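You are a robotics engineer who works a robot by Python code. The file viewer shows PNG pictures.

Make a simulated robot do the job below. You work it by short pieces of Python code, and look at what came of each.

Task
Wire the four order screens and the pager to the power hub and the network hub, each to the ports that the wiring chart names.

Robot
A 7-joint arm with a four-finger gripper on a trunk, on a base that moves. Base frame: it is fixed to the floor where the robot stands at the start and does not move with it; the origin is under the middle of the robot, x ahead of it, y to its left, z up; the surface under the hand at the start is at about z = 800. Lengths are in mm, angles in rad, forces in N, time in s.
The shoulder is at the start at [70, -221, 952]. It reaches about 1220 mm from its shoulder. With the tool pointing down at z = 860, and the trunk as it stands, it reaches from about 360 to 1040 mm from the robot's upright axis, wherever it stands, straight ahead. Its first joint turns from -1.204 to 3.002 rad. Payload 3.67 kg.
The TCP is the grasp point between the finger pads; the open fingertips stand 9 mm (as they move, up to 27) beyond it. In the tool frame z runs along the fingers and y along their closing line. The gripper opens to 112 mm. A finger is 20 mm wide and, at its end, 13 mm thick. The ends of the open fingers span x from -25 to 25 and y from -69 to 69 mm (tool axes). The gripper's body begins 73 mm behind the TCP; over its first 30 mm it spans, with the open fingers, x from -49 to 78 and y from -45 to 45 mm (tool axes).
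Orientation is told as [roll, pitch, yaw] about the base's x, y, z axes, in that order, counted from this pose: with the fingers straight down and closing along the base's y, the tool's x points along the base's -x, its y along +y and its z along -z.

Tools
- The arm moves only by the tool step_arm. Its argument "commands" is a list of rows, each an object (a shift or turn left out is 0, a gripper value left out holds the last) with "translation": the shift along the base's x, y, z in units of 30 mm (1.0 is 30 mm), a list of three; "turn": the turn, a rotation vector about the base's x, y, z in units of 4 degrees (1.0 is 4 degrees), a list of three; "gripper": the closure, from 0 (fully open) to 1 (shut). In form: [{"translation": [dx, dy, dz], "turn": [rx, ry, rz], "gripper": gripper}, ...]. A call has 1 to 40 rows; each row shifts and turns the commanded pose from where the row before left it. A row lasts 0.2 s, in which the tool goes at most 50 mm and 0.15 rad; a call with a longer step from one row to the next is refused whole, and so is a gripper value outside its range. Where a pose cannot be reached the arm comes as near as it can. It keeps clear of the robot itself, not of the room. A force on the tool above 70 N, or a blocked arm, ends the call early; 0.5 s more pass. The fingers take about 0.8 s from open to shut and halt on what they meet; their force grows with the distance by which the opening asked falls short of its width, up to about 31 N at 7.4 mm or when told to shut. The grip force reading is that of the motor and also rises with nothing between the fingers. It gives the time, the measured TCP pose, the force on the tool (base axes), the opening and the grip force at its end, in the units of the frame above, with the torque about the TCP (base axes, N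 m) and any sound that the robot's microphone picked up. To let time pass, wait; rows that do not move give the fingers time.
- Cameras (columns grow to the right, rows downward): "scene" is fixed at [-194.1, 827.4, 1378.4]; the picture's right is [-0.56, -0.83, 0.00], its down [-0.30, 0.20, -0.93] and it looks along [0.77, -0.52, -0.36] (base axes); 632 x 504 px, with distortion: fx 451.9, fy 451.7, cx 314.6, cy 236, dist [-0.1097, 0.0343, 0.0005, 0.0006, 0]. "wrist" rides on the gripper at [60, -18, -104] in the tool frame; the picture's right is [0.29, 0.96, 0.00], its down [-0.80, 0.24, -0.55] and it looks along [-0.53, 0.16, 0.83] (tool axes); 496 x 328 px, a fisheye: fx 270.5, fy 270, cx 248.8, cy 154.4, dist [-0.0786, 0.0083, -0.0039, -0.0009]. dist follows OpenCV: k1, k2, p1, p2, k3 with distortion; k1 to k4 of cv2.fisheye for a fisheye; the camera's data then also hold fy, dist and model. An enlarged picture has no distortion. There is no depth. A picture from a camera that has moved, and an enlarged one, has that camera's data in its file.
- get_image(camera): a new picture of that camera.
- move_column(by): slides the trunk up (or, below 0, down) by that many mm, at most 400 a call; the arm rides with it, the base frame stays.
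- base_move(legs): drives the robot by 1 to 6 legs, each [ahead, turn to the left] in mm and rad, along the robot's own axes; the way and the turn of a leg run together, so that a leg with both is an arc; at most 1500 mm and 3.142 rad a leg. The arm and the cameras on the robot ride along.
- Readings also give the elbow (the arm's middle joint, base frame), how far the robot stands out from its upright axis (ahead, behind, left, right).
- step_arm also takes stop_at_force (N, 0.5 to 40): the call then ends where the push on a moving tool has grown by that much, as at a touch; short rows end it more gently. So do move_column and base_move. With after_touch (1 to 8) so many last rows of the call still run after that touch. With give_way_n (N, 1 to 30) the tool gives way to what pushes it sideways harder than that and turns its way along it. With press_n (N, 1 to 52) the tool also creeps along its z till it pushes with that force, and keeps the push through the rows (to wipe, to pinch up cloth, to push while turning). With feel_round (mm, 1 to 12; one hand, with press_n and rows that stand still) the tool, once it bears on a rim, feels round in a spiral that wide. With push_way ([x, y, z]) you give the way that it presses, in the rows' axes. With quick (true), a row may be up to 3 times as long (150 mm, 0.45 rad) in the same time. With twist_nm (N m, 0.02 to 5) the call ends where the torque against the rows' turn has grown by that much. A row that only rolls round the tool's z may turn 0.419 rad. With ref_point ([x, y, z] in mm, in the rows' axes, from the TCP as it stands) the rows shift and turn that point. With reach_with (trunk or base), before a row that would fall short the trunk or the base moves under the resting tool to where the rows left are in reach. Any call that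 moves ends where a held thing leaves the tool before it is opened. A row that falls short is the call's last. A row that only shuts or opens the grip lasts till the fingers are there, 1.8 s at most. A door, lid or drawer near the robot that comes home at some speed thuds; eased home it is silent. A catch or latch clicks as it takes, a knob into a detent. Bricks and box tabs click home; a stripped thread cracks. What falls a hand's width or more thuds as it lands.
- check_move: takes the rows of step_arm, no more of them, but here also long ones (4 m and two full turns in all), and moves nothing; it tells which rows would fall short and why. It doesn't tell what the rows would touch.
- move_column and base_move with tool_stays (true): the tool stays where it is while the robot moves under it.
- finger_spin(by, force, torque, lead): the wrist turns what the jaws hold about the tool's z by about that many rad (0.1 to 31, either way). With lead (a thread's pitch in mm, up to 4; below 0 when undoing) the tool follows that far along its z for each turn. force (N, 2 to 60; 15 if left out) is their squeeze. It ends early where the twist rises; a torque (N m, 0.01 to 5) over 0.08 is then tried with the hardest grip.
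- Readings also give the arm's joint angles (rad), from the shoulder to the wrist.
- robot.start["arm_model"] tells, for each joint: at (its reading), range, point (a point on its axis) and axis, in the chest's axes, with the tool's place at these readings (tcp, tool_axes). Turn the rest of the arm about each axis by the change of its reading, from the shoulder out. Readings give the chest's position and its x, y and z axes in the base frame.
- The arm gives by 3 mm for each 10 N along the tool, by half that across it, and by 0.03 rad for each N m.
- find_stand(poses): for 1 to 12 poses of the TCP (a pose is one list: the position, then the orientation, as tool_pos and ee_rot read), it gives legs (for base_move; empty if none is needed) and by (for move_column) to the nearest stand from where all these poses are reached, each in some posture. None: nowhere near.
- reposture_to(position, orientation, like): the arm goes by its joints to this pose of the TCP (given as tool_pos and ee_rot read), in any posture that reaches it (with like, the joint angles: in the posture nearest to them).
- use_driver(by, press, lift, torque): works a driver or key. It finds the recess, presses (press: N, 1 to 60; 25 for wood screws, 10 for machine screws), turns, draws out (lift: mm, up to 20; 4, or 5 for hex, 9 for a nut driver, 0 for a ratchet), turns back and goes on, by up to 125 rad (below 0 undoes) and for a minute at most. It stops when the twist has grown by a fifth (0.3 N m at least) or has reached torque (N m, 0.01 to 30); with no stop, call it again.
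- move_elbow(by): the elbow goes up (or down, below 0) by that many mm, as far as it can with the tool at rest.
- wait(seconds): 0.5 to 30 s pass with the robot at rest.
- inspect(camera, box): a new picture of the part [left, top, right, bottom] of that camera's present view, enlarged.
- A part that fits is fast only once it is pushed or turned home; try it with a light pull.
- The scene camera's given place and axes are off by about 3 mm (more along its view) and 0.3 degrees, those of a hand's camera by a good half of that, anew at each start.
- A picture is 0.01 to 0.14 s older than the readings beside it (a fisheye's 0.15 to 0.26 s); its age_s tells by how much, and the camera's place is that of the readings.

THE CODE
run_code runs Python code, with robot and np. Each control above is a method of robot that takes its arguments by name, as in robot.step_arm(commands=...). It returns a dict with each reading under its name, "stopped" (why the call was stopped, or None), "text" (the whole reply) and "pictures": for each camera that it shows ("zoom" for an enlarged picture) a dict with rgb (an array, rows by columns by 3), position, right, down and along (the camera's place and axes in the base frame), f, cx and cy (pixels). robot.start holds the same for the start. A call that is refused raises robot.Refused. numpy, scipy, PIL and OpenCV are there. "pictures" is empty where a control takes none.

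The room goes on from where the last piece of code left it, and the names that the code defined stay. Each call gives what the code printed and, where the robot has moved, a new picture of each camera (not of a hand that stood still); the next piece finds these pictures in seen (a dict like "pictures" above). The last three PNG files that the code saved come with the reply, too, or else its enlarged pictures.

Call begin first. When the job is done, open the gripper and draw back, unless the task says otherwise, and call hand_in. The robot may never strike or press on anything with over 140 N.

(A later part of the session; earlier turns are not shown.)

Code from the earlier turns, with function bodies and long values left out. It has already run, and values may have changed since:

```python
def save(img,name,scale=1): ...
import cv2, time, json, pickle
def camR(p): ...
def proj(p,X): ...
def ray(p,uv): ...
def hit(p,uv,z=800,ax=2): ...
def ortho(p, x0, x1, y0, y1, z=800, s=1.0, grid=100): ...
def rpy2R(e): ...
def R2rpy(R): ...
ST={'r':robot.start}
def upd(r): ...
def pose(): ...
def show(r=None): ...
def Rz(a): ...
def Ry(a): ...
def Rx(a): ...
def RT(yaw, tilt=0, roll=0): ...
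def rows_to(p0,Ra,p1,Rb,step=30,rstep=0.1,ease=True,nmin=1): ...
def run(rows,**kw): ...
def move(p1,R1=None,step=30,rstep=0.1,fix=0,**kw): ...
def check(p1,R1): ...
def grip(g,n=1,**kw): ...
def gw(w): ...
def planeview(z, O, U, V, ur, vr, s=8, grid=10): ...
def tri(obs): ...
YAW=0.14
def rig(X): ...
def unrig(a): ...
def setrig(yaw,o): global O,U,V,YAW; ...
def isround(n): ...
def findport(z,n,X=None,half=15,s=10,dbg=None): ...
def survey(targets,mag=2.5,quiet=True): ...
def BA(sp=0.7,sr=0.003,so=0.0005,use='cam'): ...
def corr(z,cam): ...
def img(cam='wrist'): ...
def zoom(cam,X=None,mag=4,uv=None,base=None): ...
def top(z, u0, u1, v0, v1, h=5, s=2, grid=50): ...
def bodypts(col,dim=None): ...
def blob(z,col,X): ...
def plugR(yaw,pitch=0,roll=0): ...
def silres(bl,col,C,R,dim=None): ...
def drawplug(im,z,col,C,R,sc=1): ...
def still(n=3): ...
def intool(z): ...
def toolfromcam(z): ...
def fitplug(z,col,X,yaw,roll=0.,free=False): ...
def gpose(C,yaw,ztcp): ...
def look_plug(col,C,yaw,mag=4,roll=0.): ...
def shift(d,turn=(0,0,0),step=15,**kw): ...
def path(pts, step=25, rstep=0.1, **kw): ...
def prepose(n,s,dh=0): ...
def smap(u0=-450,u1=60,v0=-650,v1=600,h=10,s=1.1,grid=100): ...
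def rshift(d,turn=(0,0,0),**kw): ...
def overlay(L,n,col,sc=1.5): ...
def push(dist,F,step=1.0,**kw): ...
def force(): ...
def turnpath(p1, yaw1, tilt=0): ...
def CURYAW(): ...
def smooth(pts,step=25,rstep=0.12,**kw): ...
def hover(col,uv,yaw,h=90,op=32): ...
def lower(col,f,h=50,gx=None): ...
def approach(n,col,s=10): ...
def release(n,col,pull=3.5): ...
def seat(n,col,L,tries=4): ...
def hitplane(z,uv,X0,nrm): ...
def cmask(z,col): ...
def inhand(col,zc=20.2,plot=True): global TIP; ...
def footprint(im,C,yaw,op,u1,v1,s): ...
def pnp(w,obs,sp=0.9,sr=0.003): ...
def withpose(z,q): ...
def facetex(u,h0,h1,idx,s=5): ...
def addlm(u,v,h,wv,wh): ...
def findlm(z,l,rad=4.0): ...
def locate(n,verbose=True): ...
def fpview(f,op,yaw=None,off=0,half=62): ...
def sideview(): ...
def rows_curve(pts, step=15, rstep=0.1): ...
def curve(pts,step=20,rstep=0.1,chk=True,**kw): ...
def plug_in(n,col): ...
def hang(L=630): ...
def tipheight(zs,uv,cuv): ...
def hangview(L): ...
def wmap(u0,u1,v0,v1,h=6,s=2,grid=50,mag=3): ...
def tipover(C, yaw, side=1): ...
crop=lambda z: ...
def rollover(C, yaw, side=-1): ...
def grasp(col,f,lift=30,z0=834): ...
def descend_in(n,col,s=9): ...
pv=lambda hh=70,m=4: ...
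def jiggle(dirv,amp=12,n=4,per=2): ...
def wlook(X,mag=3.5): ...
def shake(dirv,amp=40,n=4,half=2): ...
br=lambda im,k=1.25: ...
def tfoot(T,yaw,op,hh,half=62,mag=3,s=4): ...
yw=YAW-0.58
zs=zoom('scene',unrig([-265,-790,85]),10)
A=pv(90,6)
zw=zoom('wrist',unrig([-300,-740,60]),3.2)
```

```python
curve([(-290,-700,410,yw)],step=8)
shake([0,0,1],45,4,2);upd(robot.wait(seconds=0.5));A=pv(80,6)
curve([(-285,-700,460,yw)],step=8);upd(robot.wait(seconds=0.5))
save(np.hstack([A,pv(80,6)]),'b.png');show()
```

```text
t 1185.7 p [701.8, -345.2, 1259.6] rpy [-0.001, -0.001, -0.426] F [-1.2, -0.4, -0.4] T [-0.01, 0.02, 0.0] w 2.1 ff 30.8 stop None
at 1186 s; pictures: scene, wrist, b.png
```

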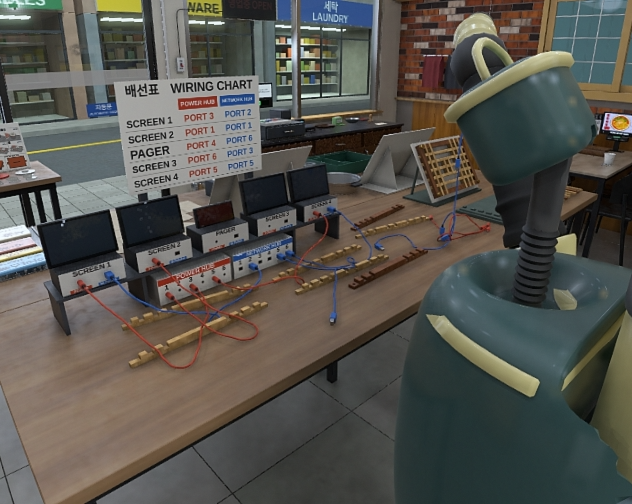

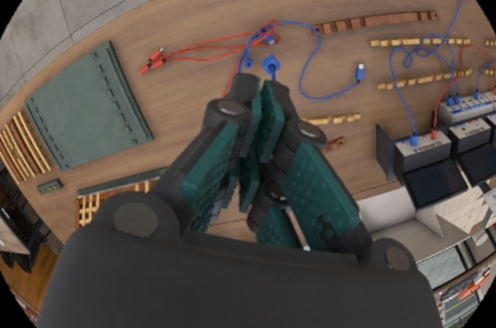

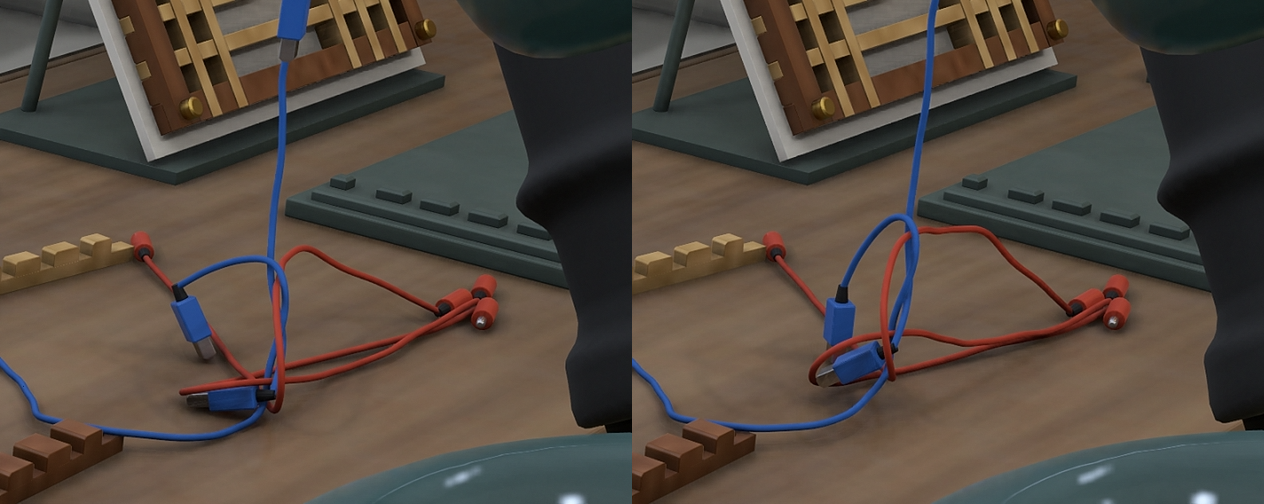

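```python
upd(robot.move_column(by=40,tool_stays=True))
shake([0,0,1],50,6,2);upd(robot.wait(seconds=0.5));A=pv(90,6)
curve([(-285,-700,500,yw)],step=8)
shake([0,0,1],50,6,2);upd(robot.wait(seconds=0.5))
save(np.hstack([A,pv(90,6)]),'b.png');show()
```

```text
t 1202.8 p [703.3, -345.4, 1299.2] rpy [-0.001, -0.001, -0.426] F [-0.2, -0.3, -0.1] T [0.02, -0.01, -0.02] w 2.1 ff 30.7 stop None
at 1203 s; pictures: scene, wrist, b.png
```

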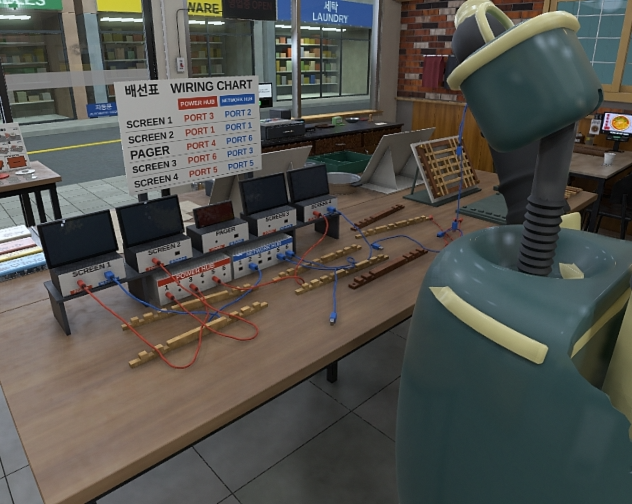

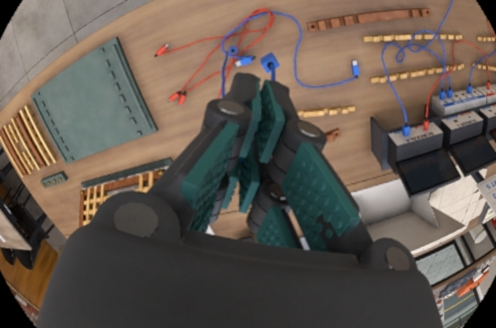

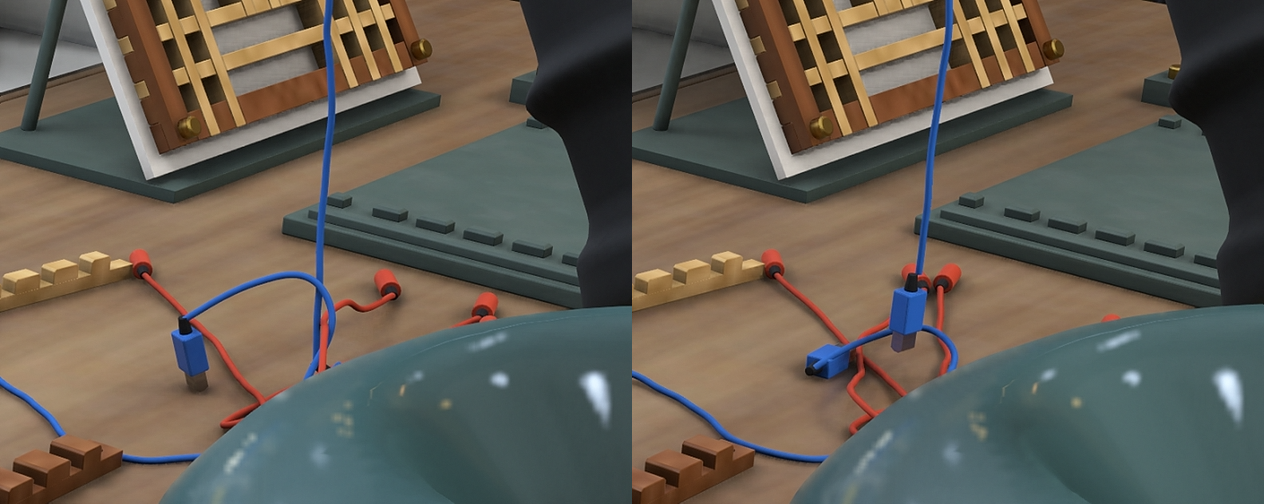

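```python
upd(robot.move_column(by=30))
curve([(-335,-480,530,YAW-0.3)],step=10)
upd(robot.move_column(by=-70,tool_stays=True));upd(robot.wait(seconds=8))
zw=zoom('wrist',unrig([-335,-480,120]),4);zs=zoom('scene',unrig([-335,-480,230]),2.6)
save(np.hstack([br(top(zw,-400,-276,-545,-415,90,4,20)),zs['rgb'][4:500]]),'a.png')
```

```text
at 1223 s; pictures: scene, wrist, a.png
```

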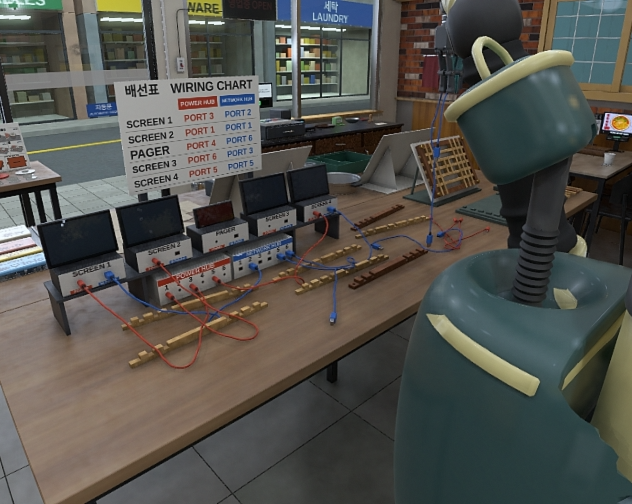

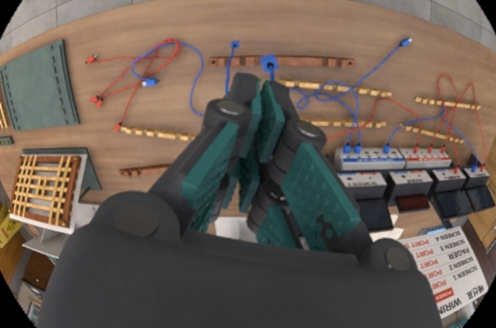

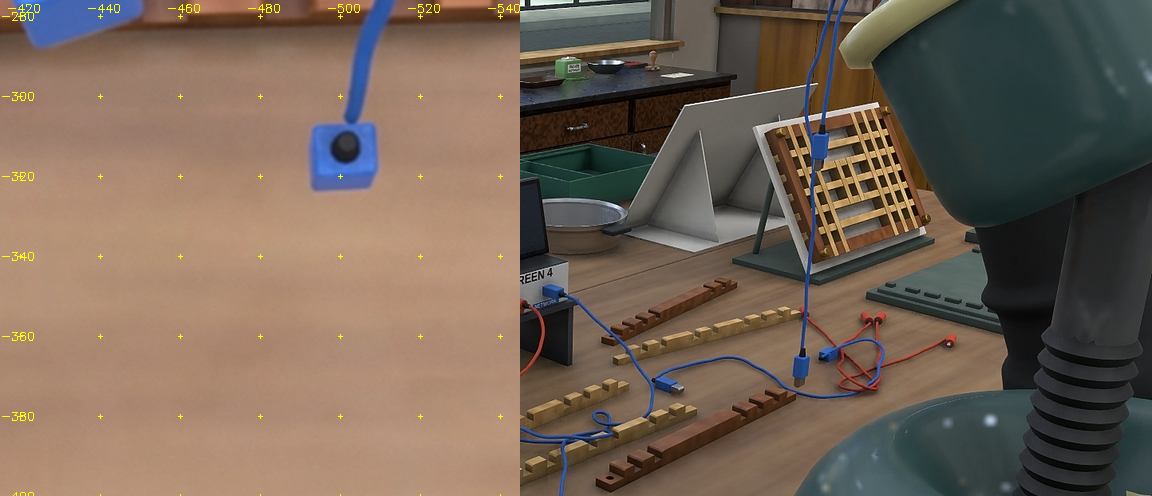

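```python
yw=YAW-0.3
curve([(-322,-480,500,yw)],step=5);upd(robot.wait(seconds=25))
pts=[]
for i in range(4):
    zw=zoom('wrist',unrig([-305,-500,70]),5);b=blob(zw,'b',unrig([-305,-500,70]));pts.append(b['cen']);X=hit(zw,b['cen'],870)[0]
    zs=zoom('scene',X,8);bs=blob(zs,'b',X);Xt,e=tri([(zw,b['cen']),(zs,bs['cen'])]);print(rig(Xt),e);upd(robot.wait(seconds=0.5))
save(np.hstack([br(zw['rgb'][::-1,::-1]),zs['rgb'][4:500]]),'a.png')
```

```text
[-290.83 -508.7    46.45] [0.14, 0.14]
[-290.82 -508.69   46.4 ] [0.13, 0.13]
[-290.79 -508.74   46.41] [0.14, 0.14]
[-290.82 -508.72   46.4 ] [0.15, 0.15]
at 1255 s; pictures: scene, wrist, a.png
```

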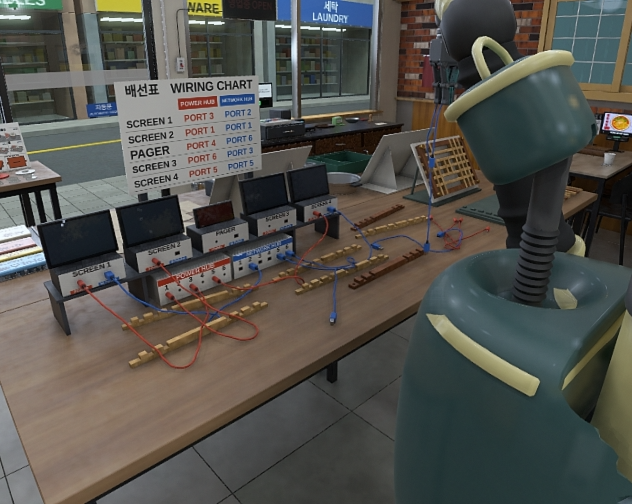

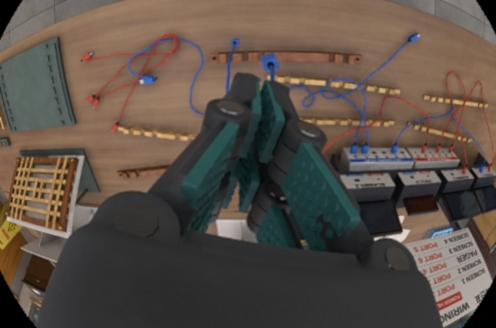

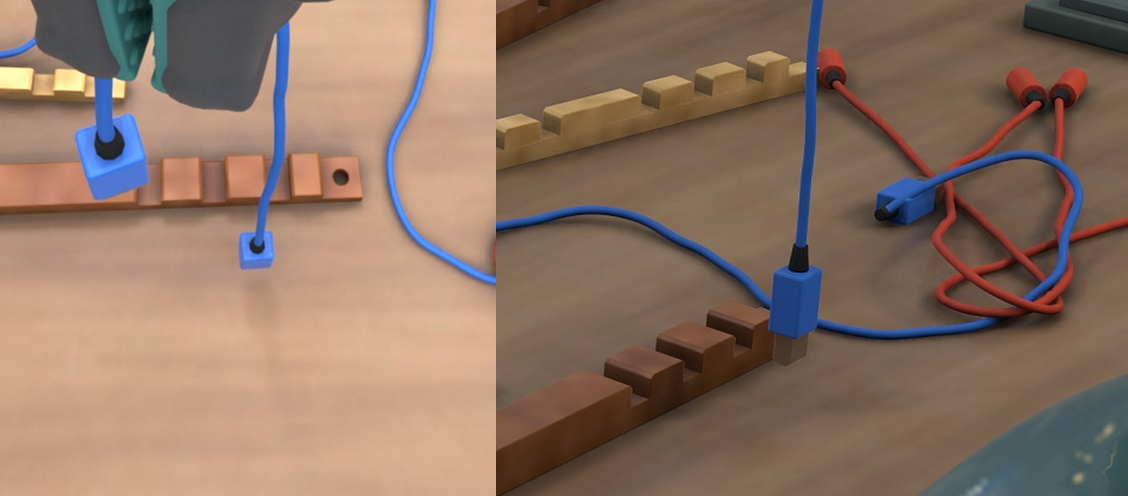

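```python
curve([(-336,-476,495,yw)],step=3);upd(robot.wait(seconds=4))
E0=np.array([-336,-476,482.]);dv=np.array([-1,0,0.])
curve([(*E0,yw)]+[(*(E0+dv*60*np.sin(t)-[0,0,48*(1-np.cos(t))]),yw) for t in np.radians([15,30,45,60,75,88])]+[(-420,-470,410,yw)],step=6)
A=zoom('scene',unrig([-335,-500,30]),8)['rgb']
curve([(-410,-400,350,yw),(-370,-290,270,yw)],step=10);upd(robot.wait(seconds=3))
save(np.hstack([A,zoom('scene',unrig([-340,-380,60]),3.5)['rgb']]),'a.png')
```

```text
CHECK: would fall short: row 23, 24 (row 23: the arm would meet the robot's body; short by 5.0 mm and 0.0 rad; the last pose is in reach with the trunk moved by 100.0 mm; with reach_with the robot looks for a place from which the rows are in reach)
Traceback (most recent call last):
  File "code124", line 3, in <module>
    curve([(*E0,yw)]+[(*(E0+dv*60*np.sin(t)-[0,0,48*(1-np.cos(t))]),yw) for t in np.radians([15,30,45,60,75,88])]+[(-420,-470,410,yw)],step=6)
    ~~~~~^^^^^^^^^^^^^^^^^^^^^^^^^^^^^^^^^^^^^^^^^^^^^^^^^^^^^^^^^^^^^^^^^^^^^^^^^^^^^^^^^^^^^^^^^^^^^^^^^^^^^^^^^^^^^^^^^^^^^^^^^^^^^^^^^^^^^
  File "code58", line 16, in curve
    if 'every row' not in t: print('CHECK:',t[:400]);raise RuntimeError('out of reach')
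                                                     ^^^^^^^^^^^^^^^^^^^^^^^^^^^^^^^^^^
RuntimeError: out of reach
at 1262 s; pictures: scene, wrist
```

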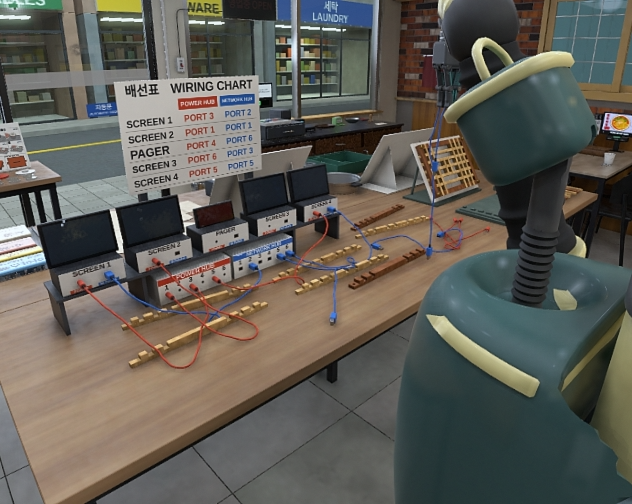

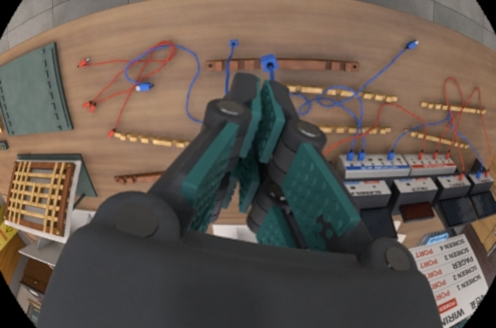

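```python
print(ST['r']['joint angles'],ST['r']['elbow'])
upd(robot.move_column(by=120,tool_stays=True));show();print(ST['r']['joint angles']);upd(robot.wait(seconds=10))
curve([(*E0,yw)]+[(*(E0+dv*60*np.sin(t)-[0,0,48*(1-np.cos(t))]),yw) for t in np.radians([15,30,45,60,75,88])]+[(-420,-470,410,yw)],step=6)
A=zoom('wrist',unrig([-335,-500,10]),4)['rgb'][::-1,::-1]
curve([(-410,-400,350,yw),(-370,-290,270,yw)],step=10)
upd(robot.move_column(by=-120,tool_stays=True));upd(robot.wait(seconds=3))
save(np.hstack([A,zoom('scene',unrig([-340,-380,60]),3.5)['rgb'][4:500]]),'a.png')
```

```text
[2.836, -0.241, -1.004, 1.497, 0.386, -1.672, -0.674] [281.3, 203.0, 1433.4]
t 1263.3 p [616.1, -132.4, 1292.7] rpy [-0.002, 0.004, -0.141] F [-0.9, -0.2, 0.1] T [0.02, 0.04, 0.03] w 2.1 ff 30.7 stop None
[2.824, -0.265, -0.988, 1.623, 0.407, -1.562, -0.7]
CHECK: would fall short: row 2, 3, 4, 5, 6, 7, 8, 9, 10, 11, 12, 13, 14, 15, 16, 17, 18, 19, 20, 21, 22, 23, 24, 25, 26, 27, 28 (row 2: the arm would meet the robot's body; short by 4.0 mm and 0.0 rad; another posture of the arm reaches the last pose; with reach_with the robot looks for a place from which the rows are in reach)
Traceback (most recent call last):
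  File "code125", line 5, in <module>
    curve([(-410,-400,350,yw),(-370,-290,270,yw)],step=10)
    ~~~~~^^^^^^^^^^^^^^^^^^^^^^^^^^^^^^^^^^^^^^^^^^^^^^^^^
  File "code58", line 16, in curve
    if 'every row' not in t: print('CHECK:',t[:400]);raise RuntimeError('out of reach')
                                                     ^^^^^^^^^^^^^^^^^^^^^^^^^^^^^^^^^^
RuntimeError: out of reach
at 1279 s; pictures: scene, wrist, 1695_zoom.png
```

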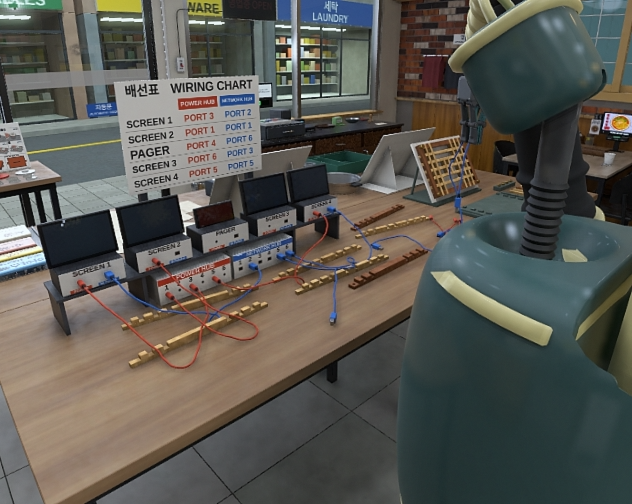

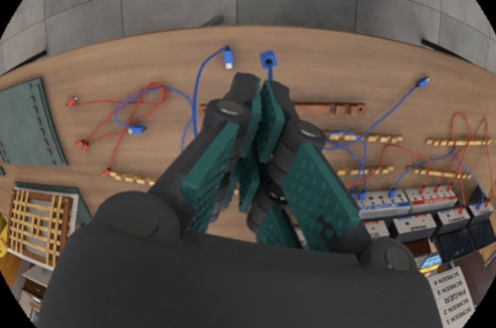

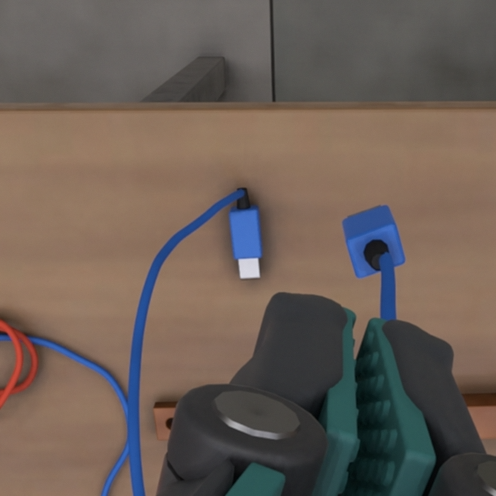

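```python
print(ST['r']['joint angles'],ST['r']['elbow'])
r=upd(robot.move_elbow(by=150));print(r['joint angles'],r['elbow'],r['stopped'],r['text'][-200:]);show()
```

```text
[2.964, -0.279, -0.927, 1.925, 0.326, -1.34, -0.737] [218.4, 214.3, 1507.0]
[2.964, -0.279, -0.927, 1.925, 0.326, -1.342, -0.737] [218.4, 214.3, 1507.0] None  heading: [24.3, 302.6, 0.115]
stands out: [511.0, 280.0, 300.0, 559.0]
chest position: [25.0, 301.0, 1011.8]
chest axes: [[0.9931, 0.1173, -0.0001], [-0.1173, 0.9931, 0.0003], [0.0001, -0.0003, 1.0]]
t 1281.0 p [534.0, -140.3, 1211.9] rpy [0.006, -0.007, -0.141] F [0.3, 0.6, 0.1] T [0.01, 0.01, 0.0] w 2.1 ff 30.5 stop None
at 1281 s; pictures: scene, wrist
```

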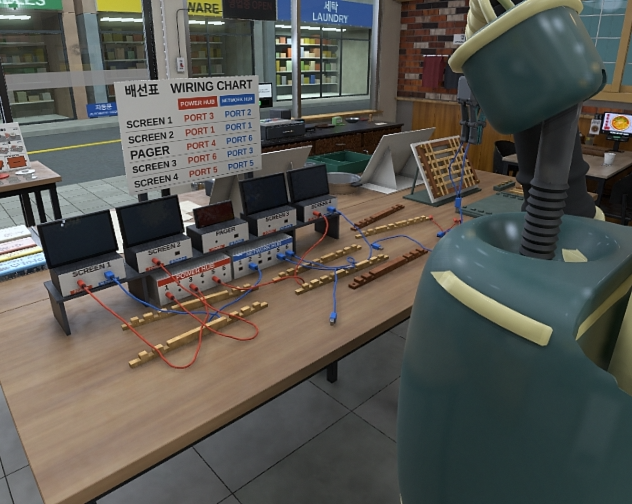

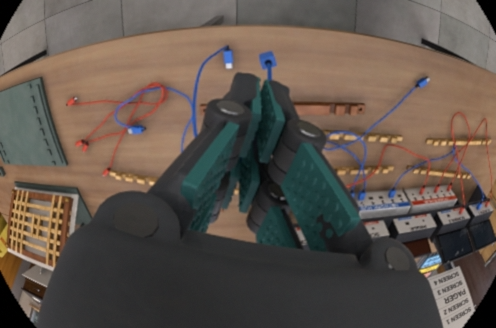

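```python
r=robot.get_image(camera='scene'); save(r['pictures']['scene']['rgb'],'a.png',2)
print(r['text'])
```

```text
taken
at 1281 s; pictures: a.png
```

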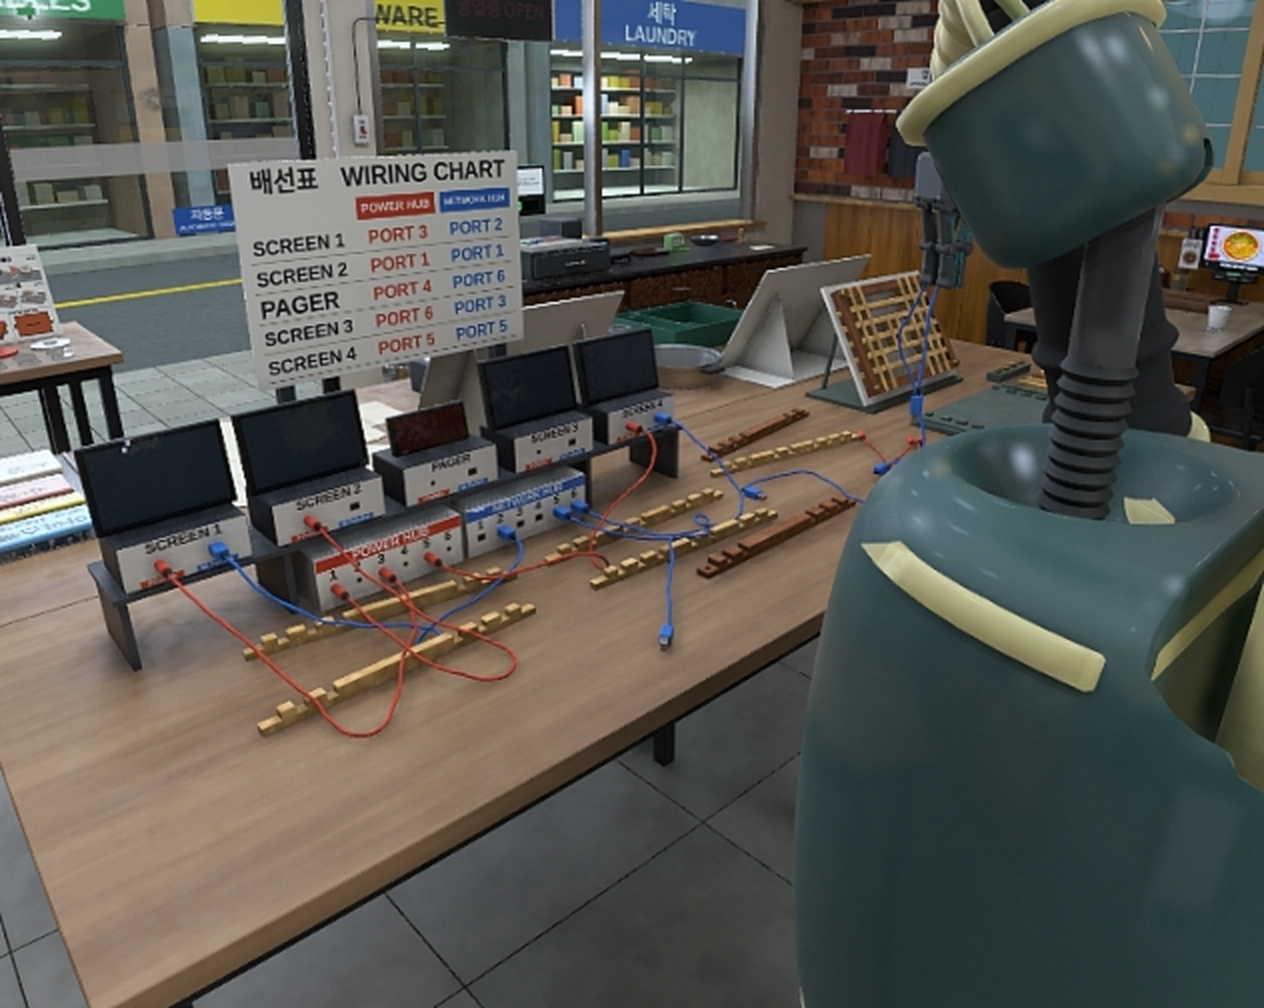

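```python
p,R=pose();print(rig(p),CURYAW())
for q in [(-350,-470,410),(-340,-440,300),(-340,-420,220),(-340,-400,220),(-380,-380,120),(-400,-330,60),(-330,-440,200),(-380,-440,140)]:
    print(q,check(unrig(q),R)[:250])
```

```text
[-417.76 -469.97  411.9 ] -0.14095799983902071
(-350, -470, 410) every row is in reach
(-340, -440, 300) every row is in reach
(-340, -420, 220) every row is in reach
(-340, -400, 220) every row is in reach
(-380, -380, 120) would fall short: row 1, 2, 3, 4 (row 1: the arm would meet the robot's body; short by 76.0 mm and 0.0 rad; another posture of the arm reaches the last pose; with reach_with the robot looks for a place from which the rows are in reach)
(-400, -330, 60) would fall short: row 1, 2, 3, 4 (row 1: the arm would meet the robot's body; short by 94.0 mm and 0.0 rad; another posture of the arm reaches the last pose; with reach_with the robot looks for a place from which the rows are in reach)
(-330, -440, 200) every row is in reach
(-380, -440, 140) every row is in reach
at 1281 s; pictures: scene, wrist
```

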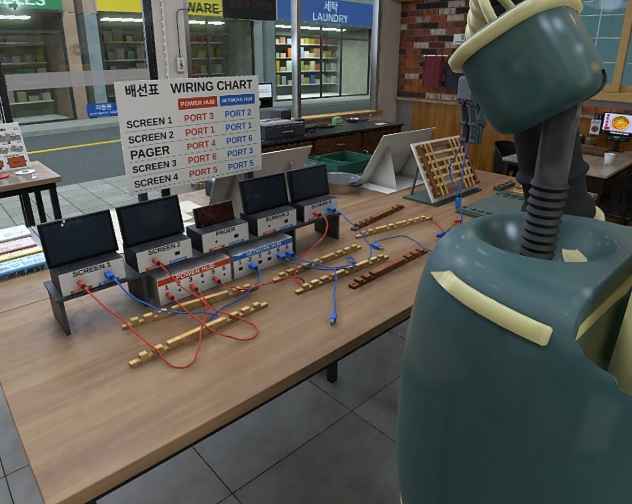

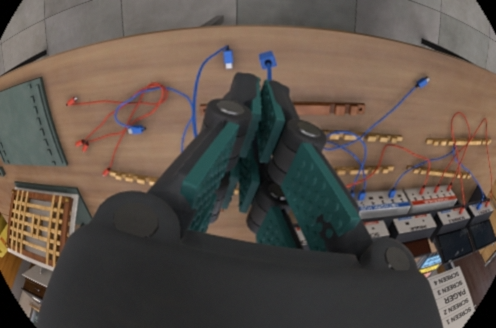

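```python
y=CURYAW()
curve([(-370,-465,400,y),(-340,-430,330,y),(-335,-400,260,y)],step=10)
print(ST['r'].keys());print(ST['r']['text'])
r=robot.wait(seconds=10)
p,R=pose()
z=zoom('scene',p+[0,0,-150],4);z2=zoom('wrist',p+[0,0,-200],3)
save(np.hstack([z['rgb'][:492],np.array(cv2.resize(z2['rgb'],(744,492)))]),'a.png')
print(check(unrig([-335,-340,230]),R)[:200]);print(check(unrig([-335,-280,230]),R)[:200])
```

```text
dict_keys(['stopped', 'text', 'time', 'tool_pos', 'ee_rot', 'wrist_force', 'torque', 'gripper_width', 'finger_force', 'joint angles', 'elbow', "joints allow a turn about the tool's z of", 'trunk travel left (down, up)', 'robot x, y, heading', 'stands out', 'chest position', 'chest axes', 'pictures'])
time: 1286.7
tool_pos: [605.2, -60.0, 1059.8]
ee_rot: [0.001, 0.005, -0.147]
wrist_force: [0.0, 0.3, 0.8]
torque: [0.0, -0.01, -0.04]
gripper_width: 2.1
finger_force: 30.9
joint angles: [2.862, -0.26, -0.675, 2.07, 0.433, -1.054, -0.585]
elbow: [274.7, 221.0, 1490.7]
joints allow a turn about the tool's z of: [0.0, -2.618]
trunk travel left (down, up): [-459.0, 381.0]
robot x, y, heading: [24.3, 302.6, 0.115]
stands out: [601.0, 280.0, 300.0, 493.0]
chest position: [25.2, 301.0, 1011.3]
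chest axes: [[0.9931, 0.1173, -0.0003], [-0.1173, 0.9931, 0.0003], [0.0003, -0.0002, 1.0]]
every row is in reach
would fall short: row 2 (row 2: the arm would meet the robot's body; short by 41.0 mm and 0.0 rad; another posture of the arm reaches the last pose; with reach_with the robot looks for a place from wh
at 1297 s; pictures: scene, wrist, a.png
```

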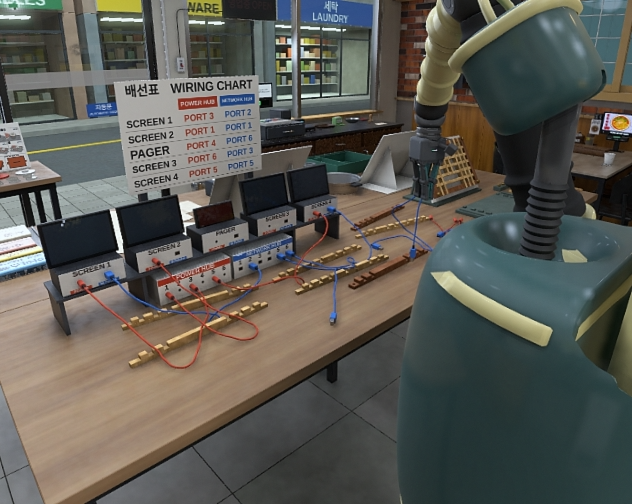

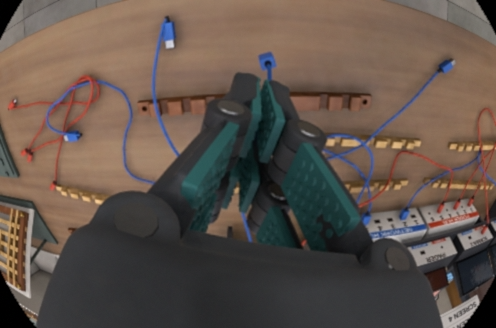

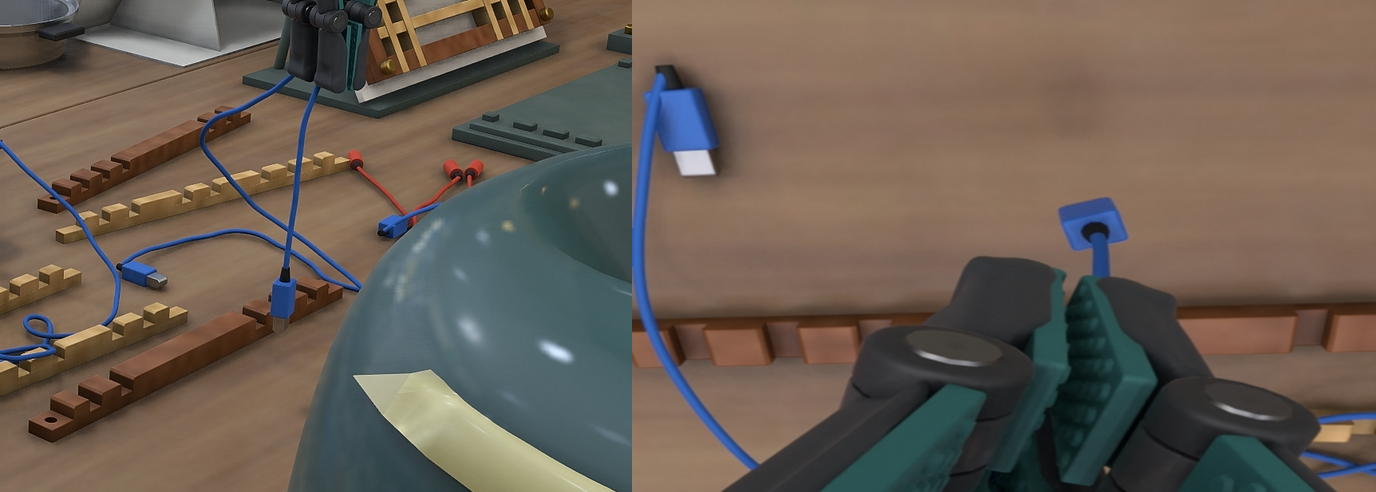

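```python
y=CURYAW()
print(check(unrig([-355,-405,215]),R)[:100])
curve([(-355,-405,215,y)],step=5)
r=robot.wait(seconds=6)
p,R=pose()
z=zoom('scene',p+[0,0,-150],5);z2=zoom('wrist',p+[0,0,-200],3)
save(np.hstack([z['rgb'][:492],np.array(cv2.resize(z2['rgb'],(744,492)))]),'a.png')
```

```text
every row is in reach
at 1306 s; pictures: scene, wrist, a.png
```

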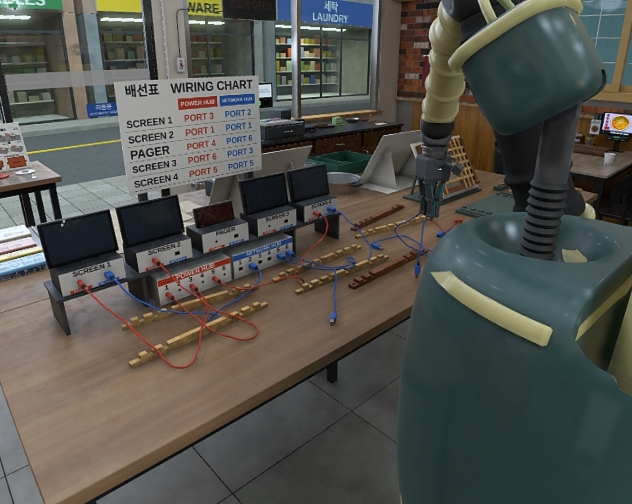

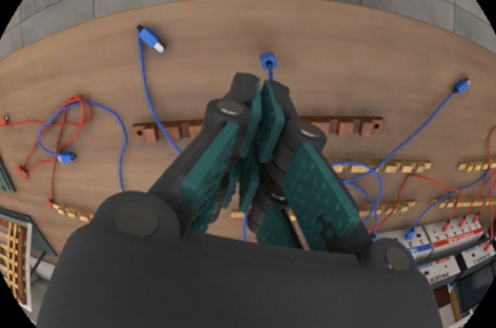

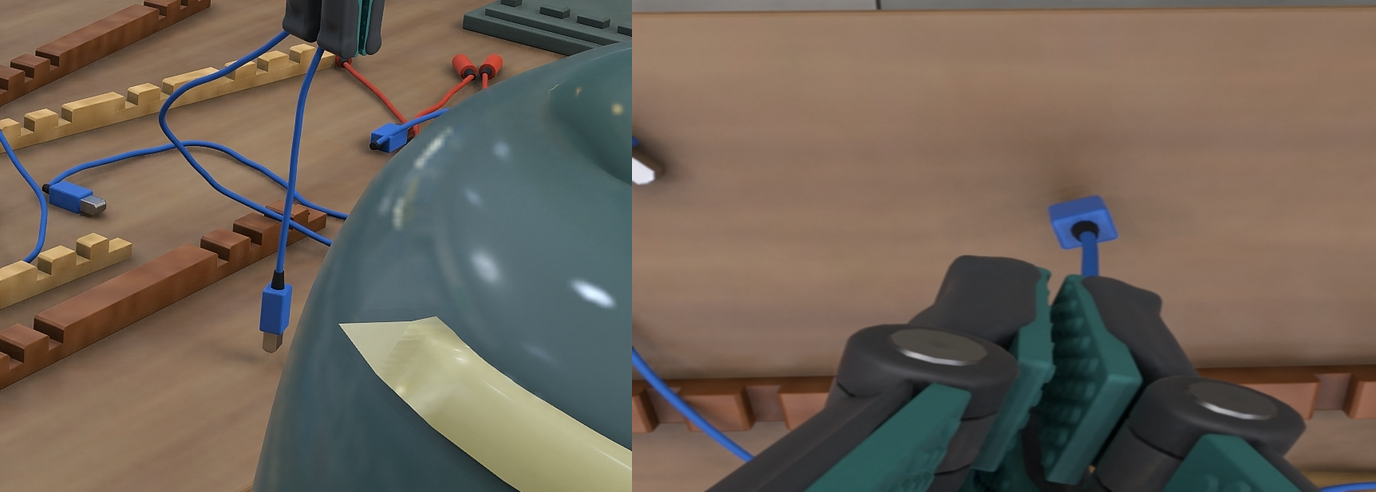

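```python
y=CURYAW();c=rig(pose()[0]);d=np.array([np.cos(0.26),np.sin(0.26)])
pts=[(c[0],c[1],c[2]-6,y)]
for a in np.radians([20,40,60,80,90]):
    pts.append((c[0]+d[0]*50*np.sin(a),c[1]+d[1]*50*np.sin(a),c[2]-6-50*(1-np.cos(a)),y))
curve(pts,step=4)
p,R=pose()
z=zoom('scene',p+[0,0,-120],5);z2=zoom('wrist',unrig([-325,-380,7]),3)
save(np.hstack([z['rgb'][:492],np.array(cv2.resize(z2['rgb'],(744,492)))]),'a.png');print(rig(p))
```

```text
[-308.24 -390.22  160.5 ]
at 1312 s; pictures: scene, wrist, a.png
```

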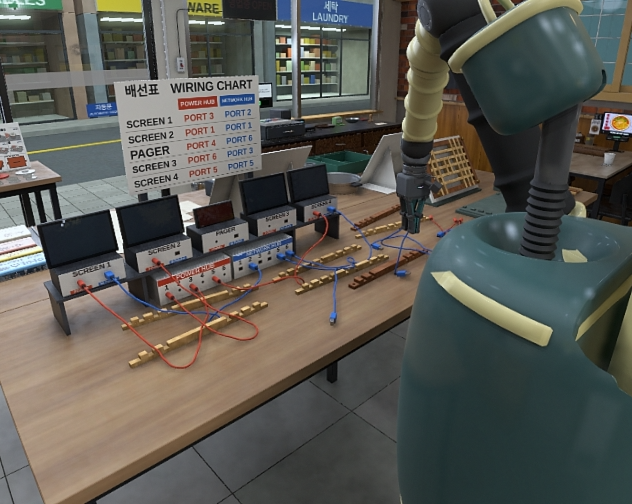

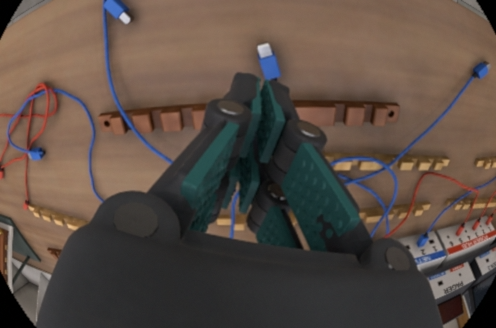

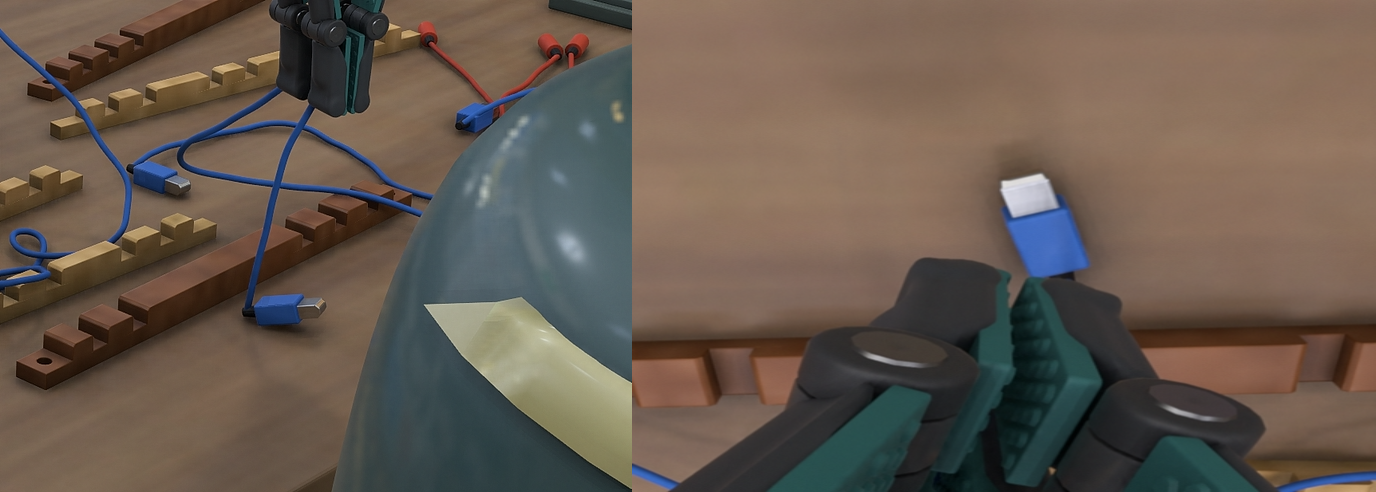

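```python
y=CURYAW()
pts=[(-285,-372,150,y),(-262,-352,125,y),(-245,-335,100,y),(-232,-322,75,y)]
try: curve(pts,step=6)
except RuntimeError as e: print(e)
p,R=pose()
z=zoom('scene',unrig([-270,-380,30]),4)
save(z['rgb'],'a.png',2);print(rig(p))
```

```text
[-231.17 -321.9    74.8 ]
at 1318 s; pictures: scene, wrist, a.png
```

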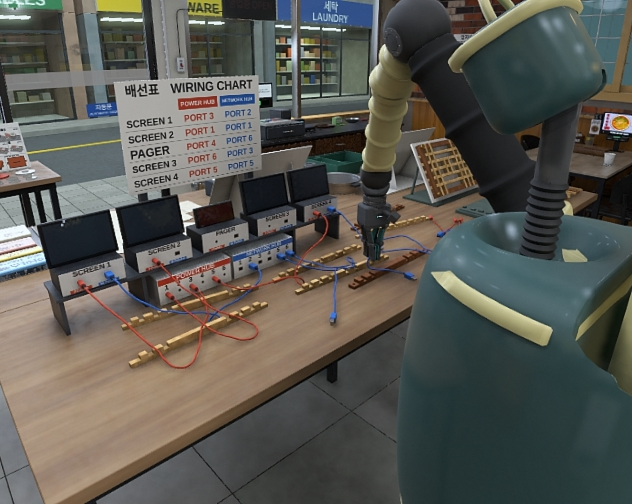

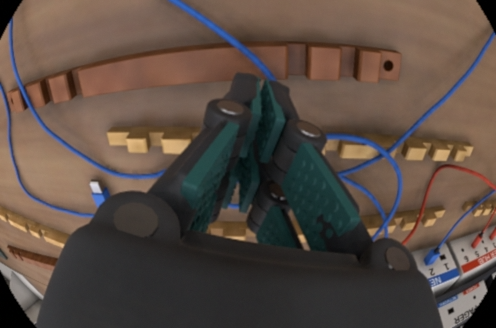

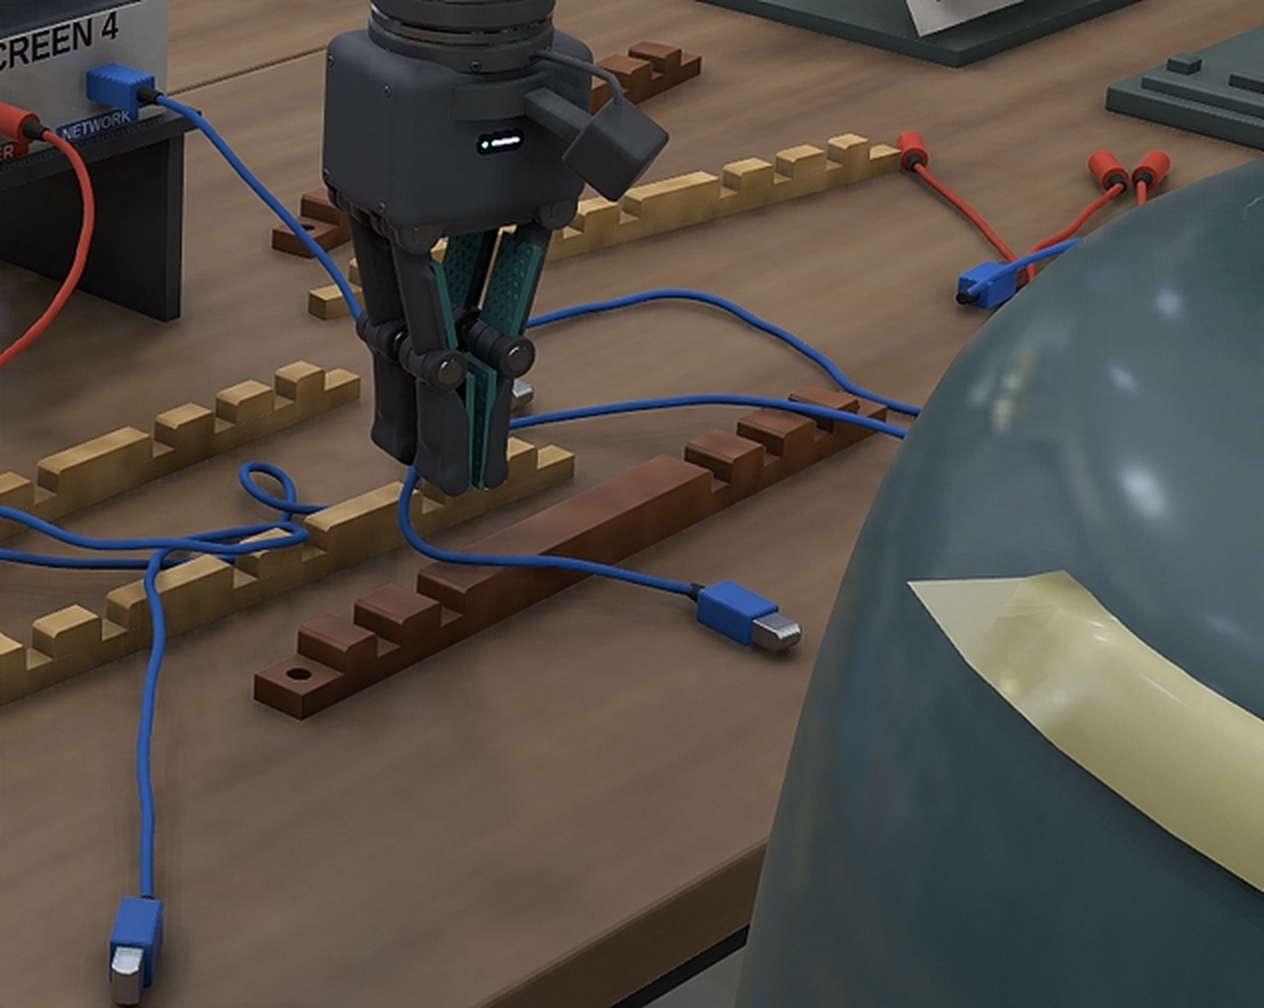

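```python
grip(gw(40));rshift([0,0,60],step=8)
z=zoom('scene',unrig([-270,-380,60]),4)
save(z['rgb'],'a.png',1.5);print(ST['r']['text'])
```

```text
time: 1321.4
tool_pos: [695.5, 36.3, 933.8]
ee_rot: [-0.003, -0.003, -0.148]
wrist_force: [-0.1, -0.2, 0.3]
torque: [0.0, 0.01, 0.02]
gripper_width: 39.7
finger_force: 0.1
joint angles: [2.67, -0.243, -0.445, 2.021, 0.545, -0.843, -0.429]
elbow: [364.2, 230.1, 1450.2]
joints allow a turn about the tool's z of: [0.0, -4.014]
trunk travel left (down, up): [-459.0, 381.0]
robot x, y, heading: [24.3, 302.6, 0.115]
stands out: [704.0, 280.0, 300.0, 410.0]
chest position: [25.0, 301.0, 1011.4]
chest axes: [[0.9931, 0.1173, -0.0001], [-0.1173, 0.9931, 0.0003], [0.0002, -0.0003, 1.0]]
at 1321 s; pictures: scene, wrist, a.png
```

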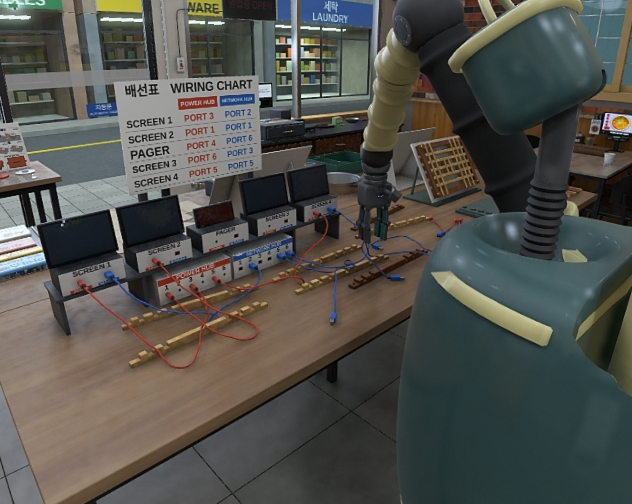

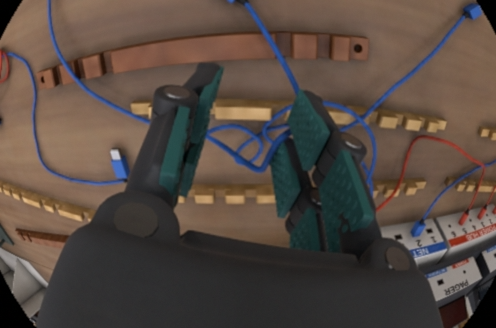

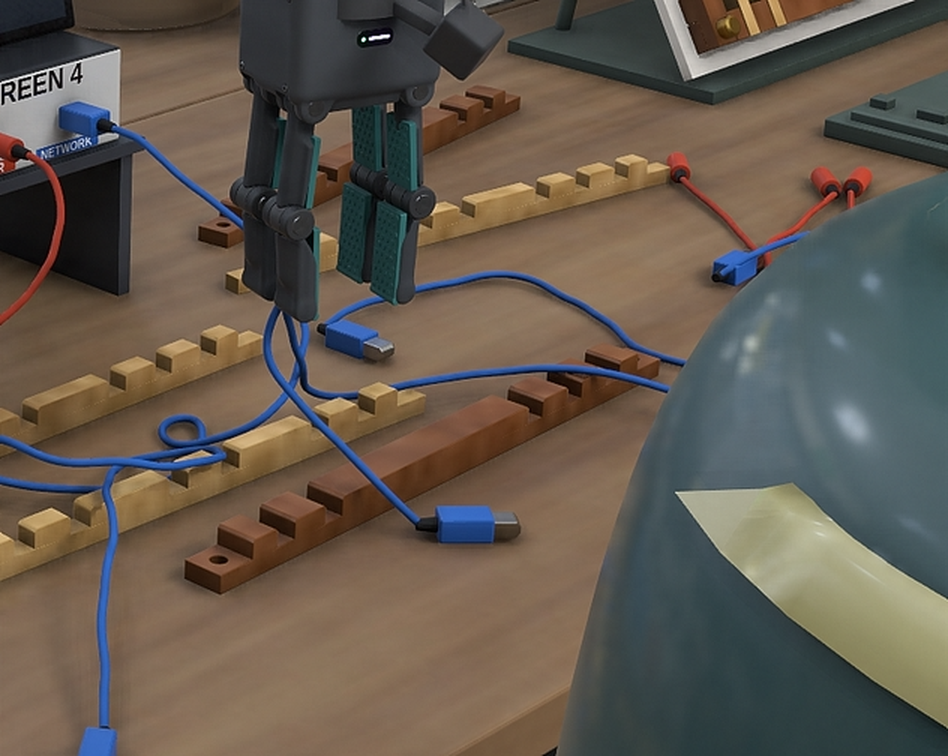

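```python
p,R=pose()
z=zoom('scene',p+[0,0,-25],8);z2=zoom('wrist',p+R@[-15,20,20],2.5)
save(np.hstack([z['rgb'][:492],np.array(cv2.resize(z2['rgb'],(744,492)))]),'a.png')
```

```text
at 1321 s; pictures: a.png
```

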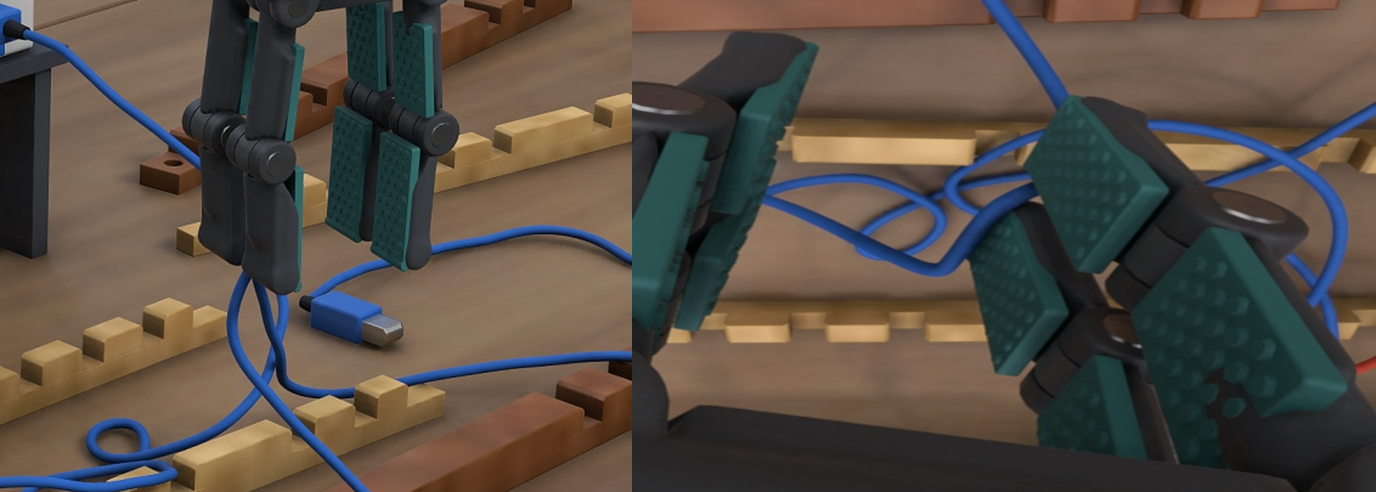

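```python
rshift([-10,-10,-40],step=8)
shake([0,0,1],25,3,1)
p,R=pose()
z=zoom('scene',p+[0,0,-45],5);z2=zoom('wrist',p+R@[-15,20,20],2.5)
save(np.hstack([z['rgb'][:492],np.array(cv2.resize(z2['rgb'],(744,492)))]),'a.png')
```

```text
at 1326 s; pictures: scene, wrist, a.png
```

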